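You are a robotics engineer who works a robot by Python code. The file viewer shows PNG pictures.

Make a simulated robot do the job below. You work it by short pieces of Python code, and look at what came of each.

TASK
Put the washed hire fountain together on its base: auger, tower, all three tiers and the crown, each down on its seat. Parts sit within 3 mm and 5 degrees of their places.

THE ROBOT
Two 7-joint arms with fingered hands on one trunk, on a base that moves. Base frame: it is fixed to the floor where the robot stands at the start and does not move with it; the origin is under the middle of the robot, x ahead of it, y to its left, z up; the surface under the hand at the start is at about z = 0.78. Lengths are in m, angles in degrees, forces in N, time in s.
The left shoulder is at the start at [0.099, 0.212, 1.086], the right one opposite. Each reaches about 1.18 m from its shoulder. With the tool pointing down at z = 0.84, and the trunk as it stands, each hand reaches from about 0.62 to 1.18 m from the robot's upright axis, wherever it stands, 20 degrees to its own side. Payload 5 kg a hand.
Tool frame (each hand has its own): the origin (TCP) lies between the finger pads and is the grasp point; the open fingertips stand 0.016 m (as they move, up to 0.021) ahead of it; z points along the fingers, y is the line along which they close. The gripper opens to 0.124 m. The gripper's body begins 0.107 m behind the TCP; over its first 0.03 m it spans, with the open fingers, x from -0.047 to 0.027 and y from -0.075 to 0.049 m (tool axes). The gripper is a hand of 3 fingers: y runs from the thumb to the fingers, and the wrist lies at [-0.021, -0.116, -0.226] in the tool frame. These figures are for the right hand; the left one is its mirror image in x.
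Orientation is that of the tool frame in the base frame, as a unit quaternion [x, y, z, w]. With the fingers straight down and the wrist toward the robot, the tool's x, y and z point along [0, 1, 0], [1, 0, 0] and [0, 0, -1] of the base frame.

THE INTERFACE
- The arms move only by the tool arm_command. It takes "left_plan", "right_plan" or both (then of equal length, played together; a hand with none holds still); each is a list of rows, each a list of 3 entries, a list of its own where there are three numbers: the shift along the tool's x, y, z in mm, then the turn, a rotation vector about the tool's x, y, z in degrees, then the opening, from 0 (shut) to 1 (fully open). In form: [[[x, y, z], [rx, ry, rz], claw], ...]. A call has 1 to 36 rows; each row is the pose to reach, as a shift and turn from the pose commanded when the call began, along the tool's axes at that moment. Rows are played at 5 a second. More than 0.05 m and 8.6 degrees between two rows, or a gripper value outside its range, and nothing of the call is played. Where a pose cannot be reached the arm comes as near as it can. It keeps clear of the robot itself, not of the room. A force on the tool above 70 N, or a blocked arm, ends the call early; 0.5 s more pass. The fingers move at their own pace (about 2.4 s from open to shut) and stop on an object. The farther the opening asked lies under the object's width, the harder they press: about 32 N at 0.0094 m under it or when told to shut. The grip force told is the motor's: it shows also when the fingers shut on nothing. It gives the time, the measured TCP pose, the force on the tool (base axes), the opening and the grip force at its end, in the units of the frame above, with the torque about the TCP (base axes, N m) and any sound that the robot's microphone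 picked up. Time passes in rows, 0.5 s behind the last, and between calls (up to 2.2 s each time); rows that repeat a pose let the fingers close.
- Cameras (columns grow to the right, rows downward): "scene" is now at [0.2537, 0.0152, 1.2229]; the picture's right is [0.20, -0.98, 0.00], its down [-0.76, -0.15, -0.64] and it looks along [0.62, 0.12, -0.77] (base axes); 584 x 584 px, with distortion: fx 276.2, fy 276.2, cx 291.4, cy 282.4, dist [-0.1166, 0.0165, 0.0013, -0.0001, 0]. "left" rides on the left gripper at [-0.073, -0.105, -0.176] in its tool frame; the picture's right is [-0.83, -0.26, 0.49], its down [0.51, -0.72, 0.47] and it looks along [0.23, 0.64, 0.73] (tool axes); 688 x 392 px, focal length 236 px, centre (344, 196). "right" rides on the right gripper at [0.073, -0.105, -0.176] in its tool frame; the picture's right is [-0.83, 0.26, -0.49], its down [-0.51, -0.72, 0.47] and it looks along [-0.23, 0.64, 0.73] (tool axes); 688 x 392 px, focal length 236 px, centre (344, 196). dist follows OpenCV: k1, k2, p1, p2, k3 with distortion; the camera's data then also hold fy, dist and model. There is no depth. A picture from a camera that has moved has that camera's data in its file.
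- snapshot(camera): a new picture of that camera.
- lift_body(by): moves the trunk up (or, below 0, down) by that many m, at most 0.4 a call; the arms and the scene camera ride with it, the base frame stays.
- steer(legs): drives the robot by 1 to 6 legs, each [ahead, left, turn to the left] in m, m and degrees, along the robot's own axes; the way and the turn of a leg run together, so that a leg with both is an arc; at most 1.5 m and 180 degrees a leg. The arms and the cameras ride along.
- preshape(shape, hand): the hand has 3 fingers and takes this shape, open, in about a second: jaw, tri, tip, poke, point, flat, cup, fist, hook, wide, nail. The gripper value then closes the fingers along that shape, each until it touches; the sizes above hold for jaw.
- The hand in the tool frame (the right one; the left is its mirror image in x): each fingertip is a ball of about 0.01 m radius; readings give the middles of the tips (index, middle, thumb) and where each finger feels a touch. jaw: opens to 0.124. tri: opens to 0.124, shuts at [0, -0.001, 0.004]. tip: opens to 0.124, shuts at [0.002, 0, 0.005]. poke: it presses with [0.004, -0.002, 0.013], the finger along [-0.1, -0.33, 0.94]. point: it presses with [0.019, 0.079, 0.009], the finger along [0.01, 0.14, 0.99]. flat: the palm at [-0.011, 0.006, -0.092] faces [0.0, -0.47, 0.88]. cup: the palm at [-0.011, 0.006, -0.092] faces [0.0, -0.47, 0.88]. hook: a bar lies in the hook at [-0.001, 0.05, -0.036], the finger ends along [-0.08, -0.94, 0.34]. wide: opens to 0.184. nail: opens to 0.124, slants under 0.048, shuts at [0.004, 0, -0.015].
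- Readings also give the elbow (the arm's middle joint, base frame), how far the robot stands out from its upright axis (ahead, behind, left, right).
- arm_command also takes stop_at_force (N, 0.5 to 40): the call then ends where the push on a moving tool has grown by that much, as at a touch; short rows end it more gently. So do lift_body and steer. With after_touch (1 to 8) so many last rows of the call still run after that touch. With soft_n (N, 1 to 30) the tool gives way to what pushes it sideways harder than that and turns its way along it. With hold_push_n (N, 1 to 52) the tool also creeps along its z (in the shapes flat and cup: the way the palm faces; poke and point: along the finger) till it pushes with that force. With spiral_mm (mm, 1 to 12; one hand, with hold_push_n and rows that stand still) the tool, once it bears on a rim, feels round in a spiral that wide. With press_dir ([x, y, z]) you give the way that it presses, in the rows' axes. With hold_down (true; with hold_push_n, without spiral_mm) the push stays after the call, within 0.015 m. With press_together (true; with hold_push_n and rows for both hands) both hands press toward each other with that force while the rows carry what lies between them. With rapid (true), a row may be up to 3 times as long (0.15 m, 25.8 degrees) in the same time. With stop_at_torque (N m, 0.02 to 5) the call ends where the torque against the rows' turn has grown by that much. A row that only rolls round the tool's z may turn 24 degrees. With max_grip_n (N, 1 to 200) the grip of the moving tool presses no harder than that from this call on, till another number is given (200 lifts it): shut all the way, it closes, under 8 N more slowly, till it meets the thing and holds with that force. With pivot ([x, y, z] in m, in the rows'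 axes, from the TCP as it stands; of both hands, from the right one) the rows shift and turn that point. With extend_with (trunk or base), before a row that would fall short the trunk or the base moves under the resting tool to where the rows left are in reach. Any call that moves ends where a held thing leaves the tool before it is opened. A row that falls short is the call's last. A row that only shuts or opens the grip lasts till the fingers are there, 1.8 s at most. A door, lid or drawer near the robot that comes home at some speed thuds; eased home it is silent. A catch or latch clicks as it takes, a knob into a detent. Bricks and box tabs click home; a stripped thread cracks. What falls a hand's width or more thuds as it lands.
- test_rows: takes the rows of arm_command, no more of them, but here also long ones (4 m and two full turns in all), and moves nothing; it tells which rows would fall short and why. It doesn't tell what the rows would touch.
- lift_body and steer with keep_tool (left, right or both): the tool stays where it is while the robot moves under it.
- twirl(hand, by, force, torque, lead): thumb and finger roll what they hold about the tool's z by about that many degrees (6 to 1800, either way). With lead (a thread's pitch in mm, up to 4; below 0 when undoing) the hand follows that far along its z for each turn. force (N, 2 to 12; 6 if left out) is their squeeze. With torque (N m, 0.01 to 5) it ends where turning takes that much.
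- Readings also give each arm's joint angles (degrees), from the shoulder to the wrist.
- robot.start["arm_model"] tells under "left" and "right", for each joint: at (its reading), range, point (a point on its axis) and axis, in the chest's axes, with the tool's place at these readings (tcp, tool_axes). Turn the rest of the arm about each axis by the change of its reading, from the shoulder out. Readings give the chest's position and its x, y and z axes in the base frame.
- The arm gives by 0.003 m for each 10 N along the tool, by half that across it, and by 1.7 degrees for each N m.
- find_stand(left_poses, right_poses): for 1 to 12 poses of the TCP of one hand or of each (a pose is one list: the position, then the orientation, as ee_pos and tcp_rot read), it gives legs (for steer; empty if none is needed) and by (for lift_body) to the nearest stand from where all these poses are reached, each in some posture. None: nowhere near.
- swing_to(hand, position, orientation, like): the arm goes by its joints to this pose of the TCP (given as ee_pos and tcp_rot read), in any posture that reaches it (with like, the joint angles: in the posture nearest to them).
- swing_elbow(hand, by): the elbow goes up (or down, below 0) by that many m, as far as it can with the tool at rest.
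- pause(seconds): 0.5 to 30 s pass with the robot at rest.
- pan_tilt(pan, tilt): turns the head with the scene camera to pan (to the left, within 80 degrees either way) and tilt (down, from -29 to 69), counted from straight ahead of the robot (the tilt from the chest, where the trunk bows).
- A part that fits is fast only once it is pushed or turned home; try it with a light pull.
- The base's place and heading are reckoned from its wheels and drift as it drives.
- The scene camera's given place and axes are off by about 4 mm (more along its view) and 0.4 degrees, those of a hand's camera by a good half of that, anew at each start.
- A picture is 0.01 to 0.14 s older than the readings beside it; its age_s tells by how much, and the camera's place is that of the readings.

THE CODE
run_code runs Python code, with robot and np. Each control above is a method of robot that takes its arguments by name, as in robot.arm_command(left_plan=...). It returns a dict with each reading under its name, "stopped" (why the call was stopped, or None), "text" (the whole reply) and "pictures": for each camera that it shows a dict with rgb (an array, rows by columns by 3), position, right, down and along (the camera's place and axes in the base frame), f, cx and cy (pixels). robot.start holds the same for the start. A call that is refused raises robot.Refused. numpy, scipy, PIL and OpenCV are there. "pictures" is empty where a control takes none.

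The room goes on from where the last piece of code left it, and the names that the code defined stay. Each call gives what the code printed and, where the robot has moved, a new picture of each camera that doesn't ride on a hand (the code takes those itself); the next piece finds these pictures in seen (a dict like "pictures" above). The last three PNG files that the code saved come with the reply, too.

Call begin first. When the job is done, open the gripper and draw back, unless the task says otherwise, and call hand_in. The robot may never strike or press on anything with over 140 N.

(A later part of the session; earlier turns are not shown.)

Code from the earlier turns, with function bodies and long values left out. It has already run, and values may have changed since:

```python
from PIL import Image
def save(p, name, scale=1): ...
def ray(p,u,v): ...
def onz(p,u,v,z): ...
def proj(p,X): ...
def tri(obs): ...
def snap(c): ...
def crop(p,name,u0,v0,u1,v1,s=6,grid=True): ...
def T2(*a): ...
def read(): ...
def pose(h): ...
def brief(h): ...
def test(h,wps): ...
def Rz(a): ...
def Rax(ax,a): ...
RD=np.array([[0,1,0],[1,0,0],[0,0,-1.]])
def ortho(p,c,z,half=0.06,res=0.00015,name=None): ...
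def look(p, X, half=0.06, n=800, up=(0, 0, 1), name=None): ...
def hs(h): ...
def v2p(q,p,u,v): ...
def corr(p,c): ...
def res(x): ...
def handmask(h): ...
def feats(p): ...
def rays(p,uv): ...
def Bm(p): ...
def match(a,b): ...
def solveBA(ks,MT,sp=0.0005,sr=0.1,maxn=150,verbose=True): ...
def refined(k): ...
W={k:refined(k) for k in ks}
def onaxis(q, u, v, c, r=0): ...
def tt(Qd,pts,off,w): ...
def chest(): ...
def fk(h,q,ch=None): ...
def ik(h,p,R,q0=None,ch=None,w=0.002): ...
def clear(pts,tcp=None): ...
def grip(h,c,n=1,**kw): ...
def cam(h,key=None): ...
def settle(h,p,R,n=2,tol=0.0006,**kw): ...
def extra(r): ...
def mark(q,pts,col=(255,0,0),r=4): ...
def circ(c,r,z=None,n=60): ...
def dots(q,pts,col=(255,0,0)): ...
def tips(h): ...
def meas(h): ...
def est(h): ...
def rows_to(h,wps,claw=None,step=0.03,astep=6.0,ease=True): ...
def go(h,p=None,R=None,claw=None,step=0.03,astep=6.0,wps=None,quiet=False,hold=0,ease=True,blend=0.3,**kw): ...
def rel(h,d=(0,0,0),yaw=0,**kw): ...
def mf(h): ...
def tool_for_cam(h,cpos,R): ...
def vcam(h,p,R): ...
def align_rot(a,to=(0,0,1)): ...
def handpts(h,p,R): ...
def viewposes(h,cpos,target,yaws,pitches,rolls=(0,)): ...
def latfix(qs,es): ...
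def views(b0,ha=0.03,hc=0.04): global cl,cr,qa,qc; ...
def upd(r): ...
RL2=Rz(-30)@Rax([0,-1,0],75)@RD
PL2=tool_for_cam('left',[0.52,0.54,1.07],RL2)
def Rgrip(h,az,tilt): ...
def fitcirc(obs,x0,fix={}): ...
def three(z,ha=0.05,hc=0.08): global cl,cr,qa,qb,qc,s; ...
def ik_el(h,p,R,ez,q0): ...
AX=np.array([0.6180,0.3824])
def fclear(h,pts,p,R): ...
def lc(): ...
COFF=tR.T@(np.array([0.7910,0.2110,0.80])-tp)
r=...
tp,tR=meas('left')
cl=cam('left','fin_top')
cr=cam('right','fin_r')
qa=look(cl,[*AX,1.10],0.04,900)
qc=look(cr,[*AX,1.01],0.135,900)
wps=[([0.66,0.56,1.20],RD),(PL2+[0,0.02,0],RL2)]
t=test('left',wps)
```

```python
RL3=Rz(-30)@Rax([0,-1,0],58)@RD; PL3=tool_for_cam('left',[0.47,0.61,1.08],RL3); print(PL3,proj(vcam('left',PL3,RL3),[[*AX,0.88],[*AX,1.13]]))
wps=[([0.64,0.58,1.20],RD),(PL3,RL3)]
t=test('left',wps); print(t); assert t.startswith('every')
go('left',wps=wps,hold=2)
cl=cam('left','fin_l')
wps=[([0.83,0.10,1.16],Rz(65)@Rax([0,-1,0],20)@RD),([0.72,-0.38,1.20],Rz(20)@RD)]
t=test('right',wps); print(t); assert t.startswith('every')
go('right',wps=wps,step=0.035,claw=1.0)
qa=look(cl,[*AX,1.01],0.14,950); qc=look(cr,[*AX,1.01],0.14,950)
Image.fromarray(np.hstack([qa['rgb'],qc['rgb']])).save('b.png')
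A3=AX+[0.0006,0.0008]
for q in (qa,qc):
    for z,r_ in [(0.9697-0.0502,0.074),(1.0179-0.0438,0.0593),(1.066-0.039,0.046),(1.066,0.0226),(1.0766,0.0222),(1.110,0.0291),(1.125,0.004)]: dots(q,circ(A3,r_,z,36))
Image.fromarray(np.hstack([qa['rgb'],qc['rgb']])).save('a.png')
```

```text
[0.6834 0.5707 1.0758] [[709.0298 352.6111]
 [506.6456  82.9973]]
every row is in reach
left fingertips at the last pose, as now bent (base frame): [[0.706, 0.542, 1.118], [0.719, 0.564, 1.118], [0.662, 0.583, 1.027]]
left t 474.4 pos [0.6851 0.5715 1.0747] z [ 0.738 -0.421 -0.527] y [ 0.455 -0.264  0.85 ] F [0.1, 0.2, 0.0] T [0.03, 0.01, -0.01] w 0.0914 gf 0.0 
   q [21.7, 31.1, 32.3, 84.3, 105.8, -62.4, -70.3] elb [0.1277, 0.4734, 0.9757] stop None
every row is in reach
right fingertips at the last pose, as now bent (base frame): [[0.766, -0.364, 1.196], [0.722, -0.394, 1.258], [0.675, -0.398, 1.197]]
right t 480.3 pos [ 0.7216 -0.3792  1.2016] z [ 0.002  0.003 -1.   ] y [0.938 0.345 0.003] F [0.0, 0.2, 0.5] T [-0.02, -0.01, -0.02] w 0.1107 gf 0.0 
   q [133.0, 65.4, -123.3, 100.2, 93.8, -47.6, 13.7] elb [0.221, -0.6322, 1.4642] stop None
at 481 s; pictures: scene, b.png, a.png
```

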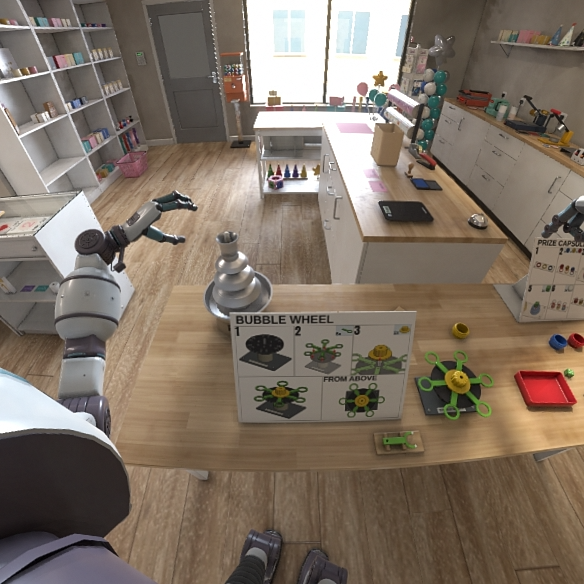

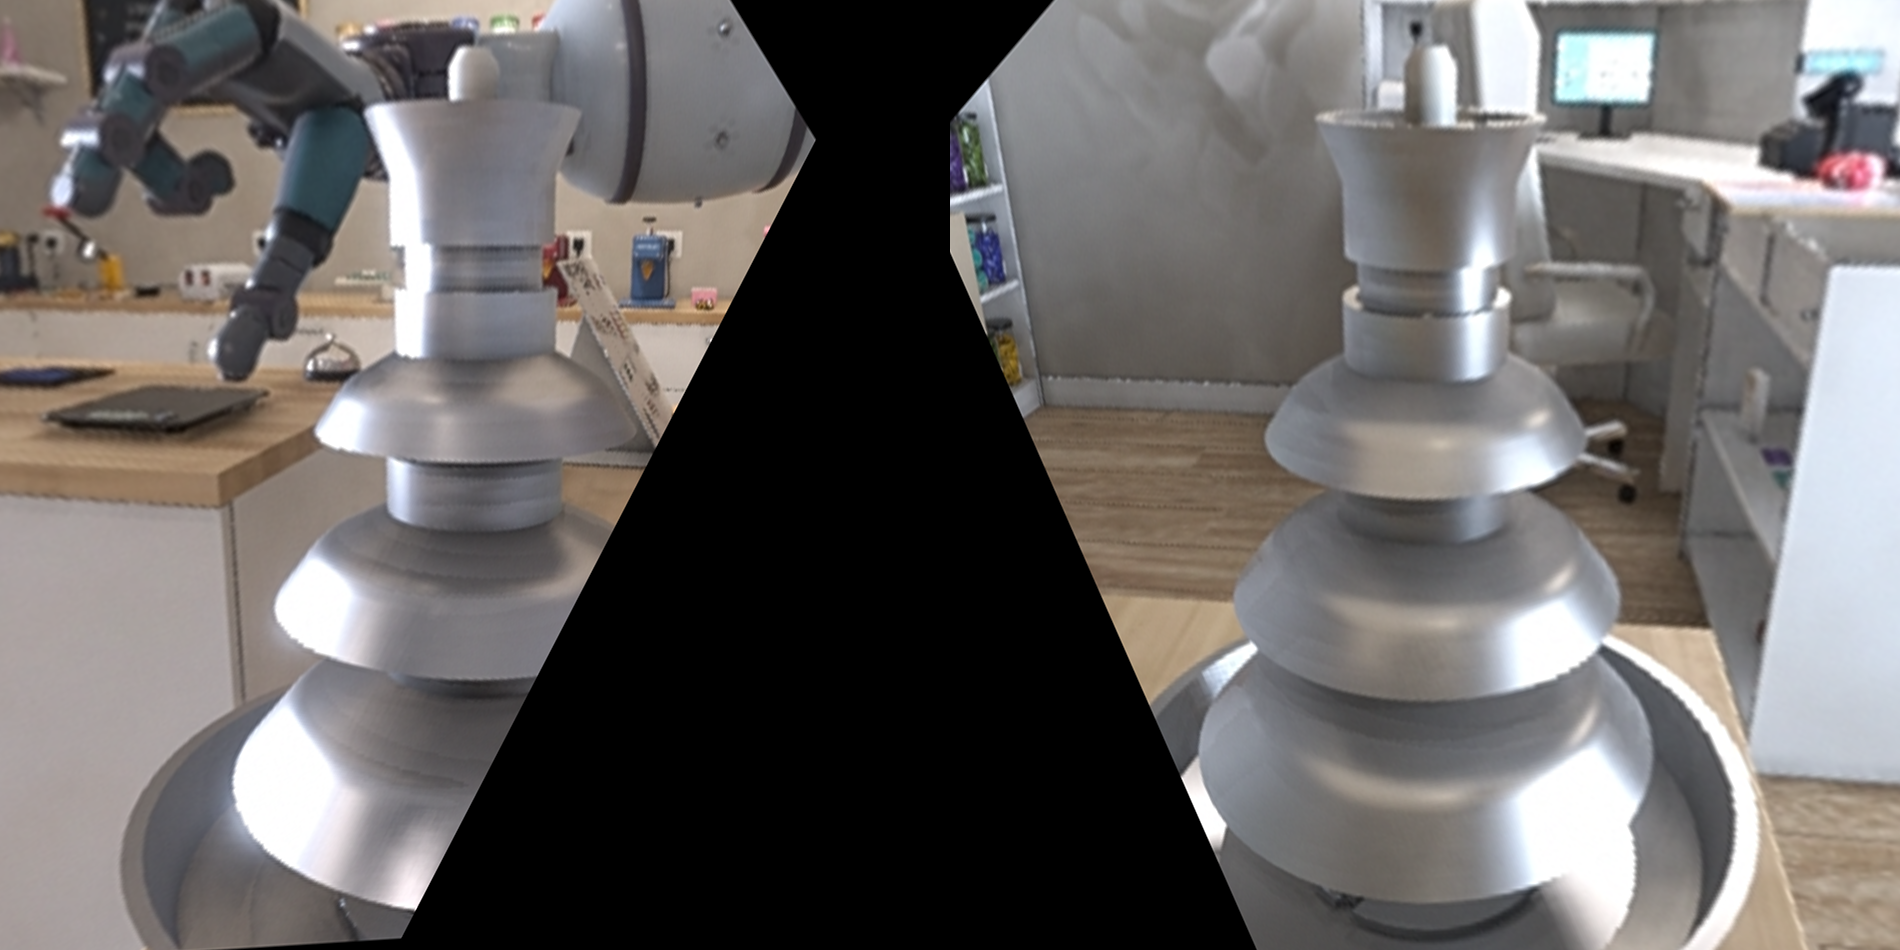

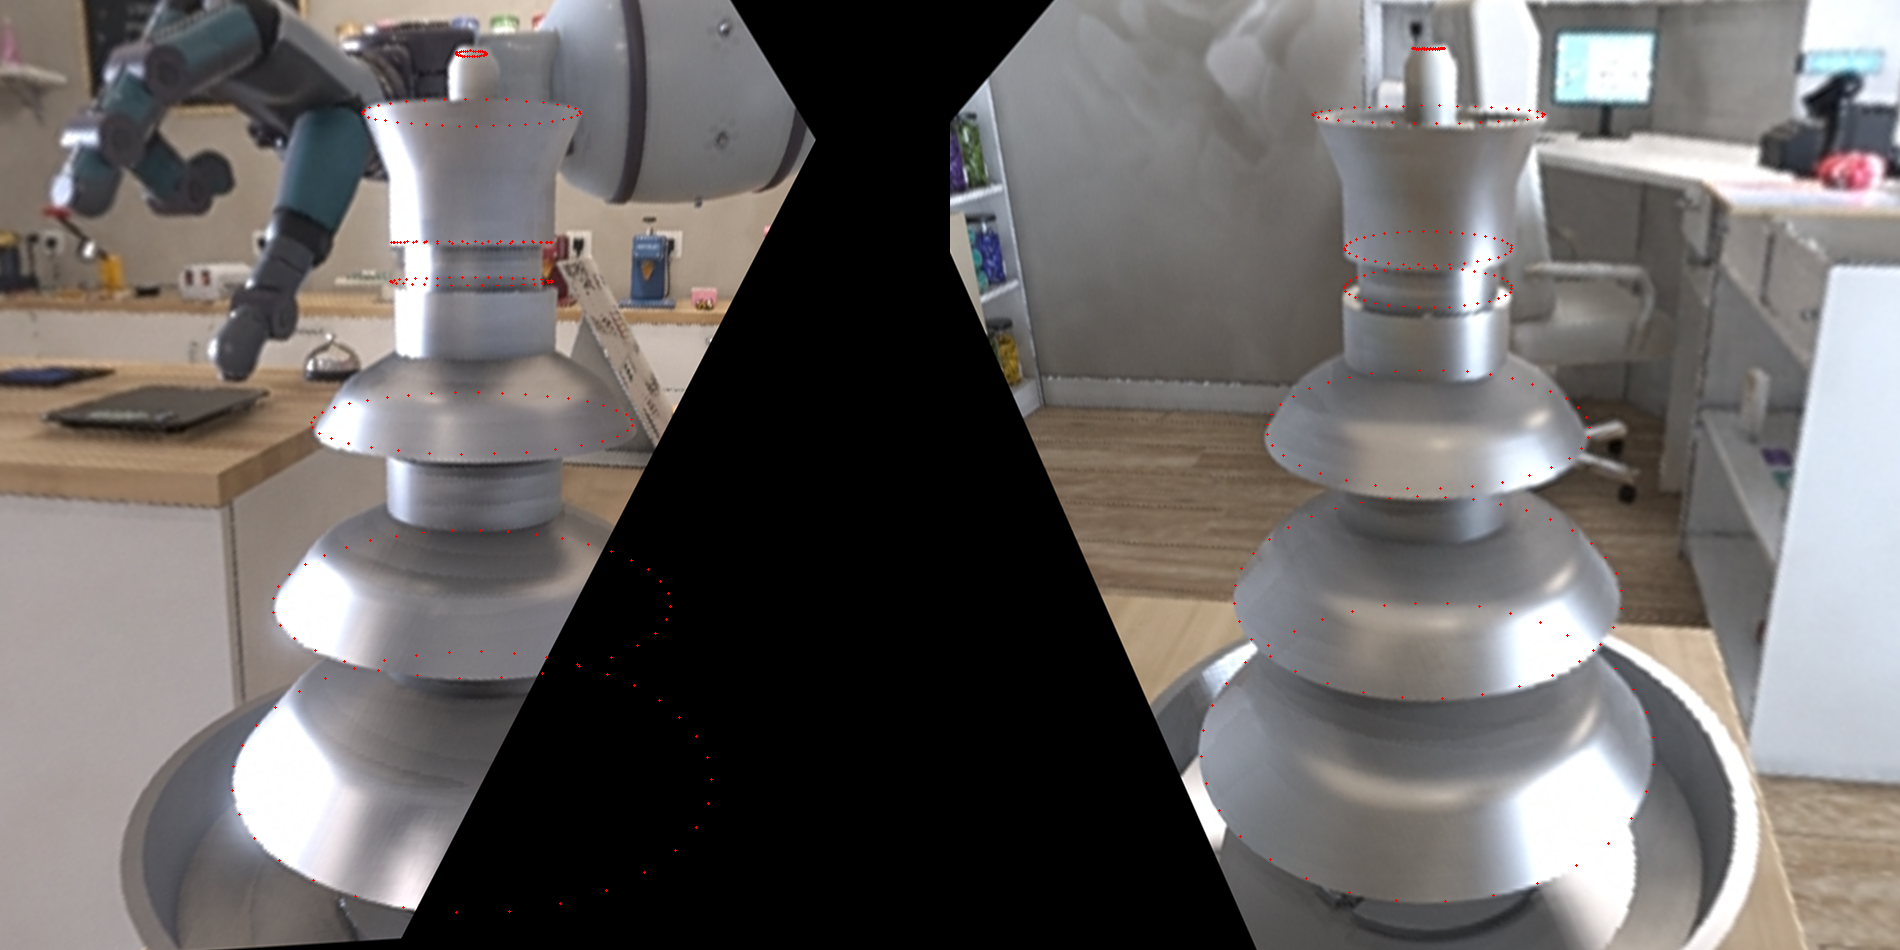

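```python
t=test('left',[([0.62,0.66,1.15],RL3)]); print(t); assert t.startswith('every')
go('left',[0.62,0.66,1.15],RL3,claw=1.0,hold=3)
s=cam('scene')
early=[k for k in W if W[k]['hand']=='scene' and k.startswith('v')][0]
a=W[early]['rgb'][220:490,100:584]; b=s['rgb'][220:490,100:584]
Image.fromarray(np.vstack([a,b])).resize((484*2,540*2),Image.LANCZOS).save('a.png')
```

```text
every row is in reach
left fingertips at the last pose, as now bent (base frame): [[0.643, 0.631, 1.193], [0.655, 0.653, 1.193], [0.599, 0.673, 1.101]]
left t 484.8 pos [0.6212 0.6609 1.1508] z [ 0.732 -0.43  -0.528] y [ 0.454 -0.27   0.849] F [0.2, 0.3, -0.4] T [-0.06, 0.01, -0.01] w 0.118 gf 0.0 
   q [20.3, 39.3, 40.1, 82.5, 110.6, -69.7, -65.6] elb [0.103, 0.5328, 1.0172] stop None
at 485 s; pictures: scene, a.png
```

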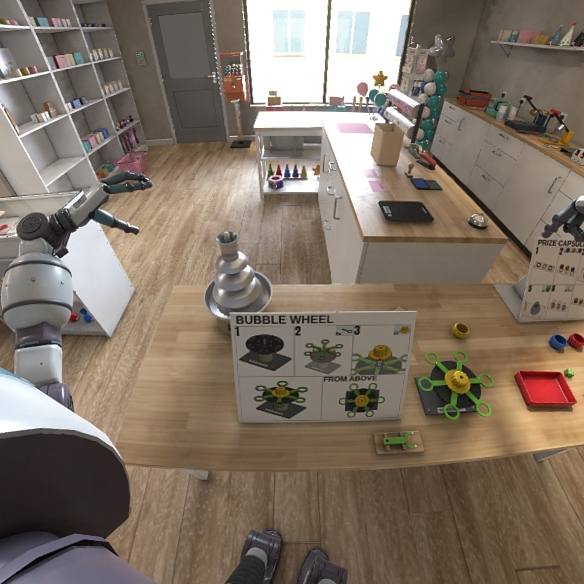

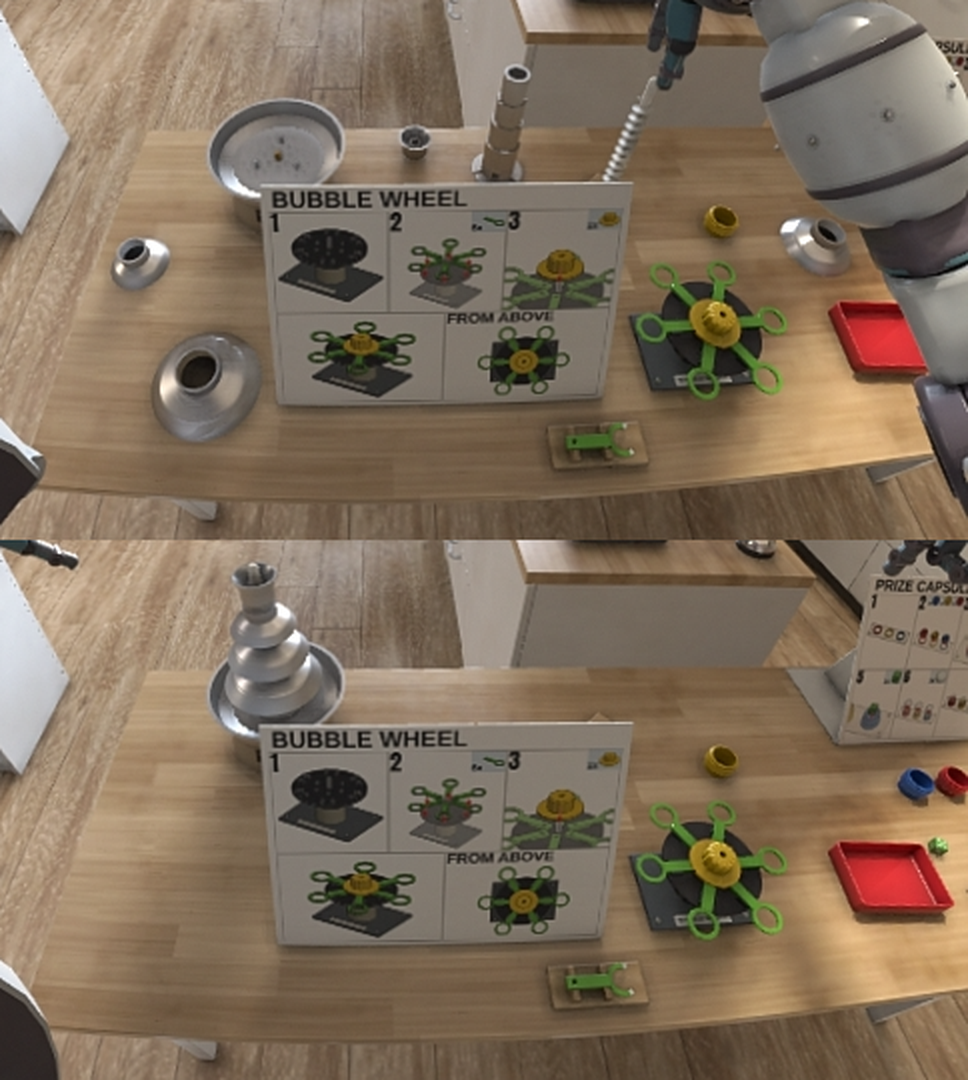

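Request:
hand_in()

```text
Handed in.
```

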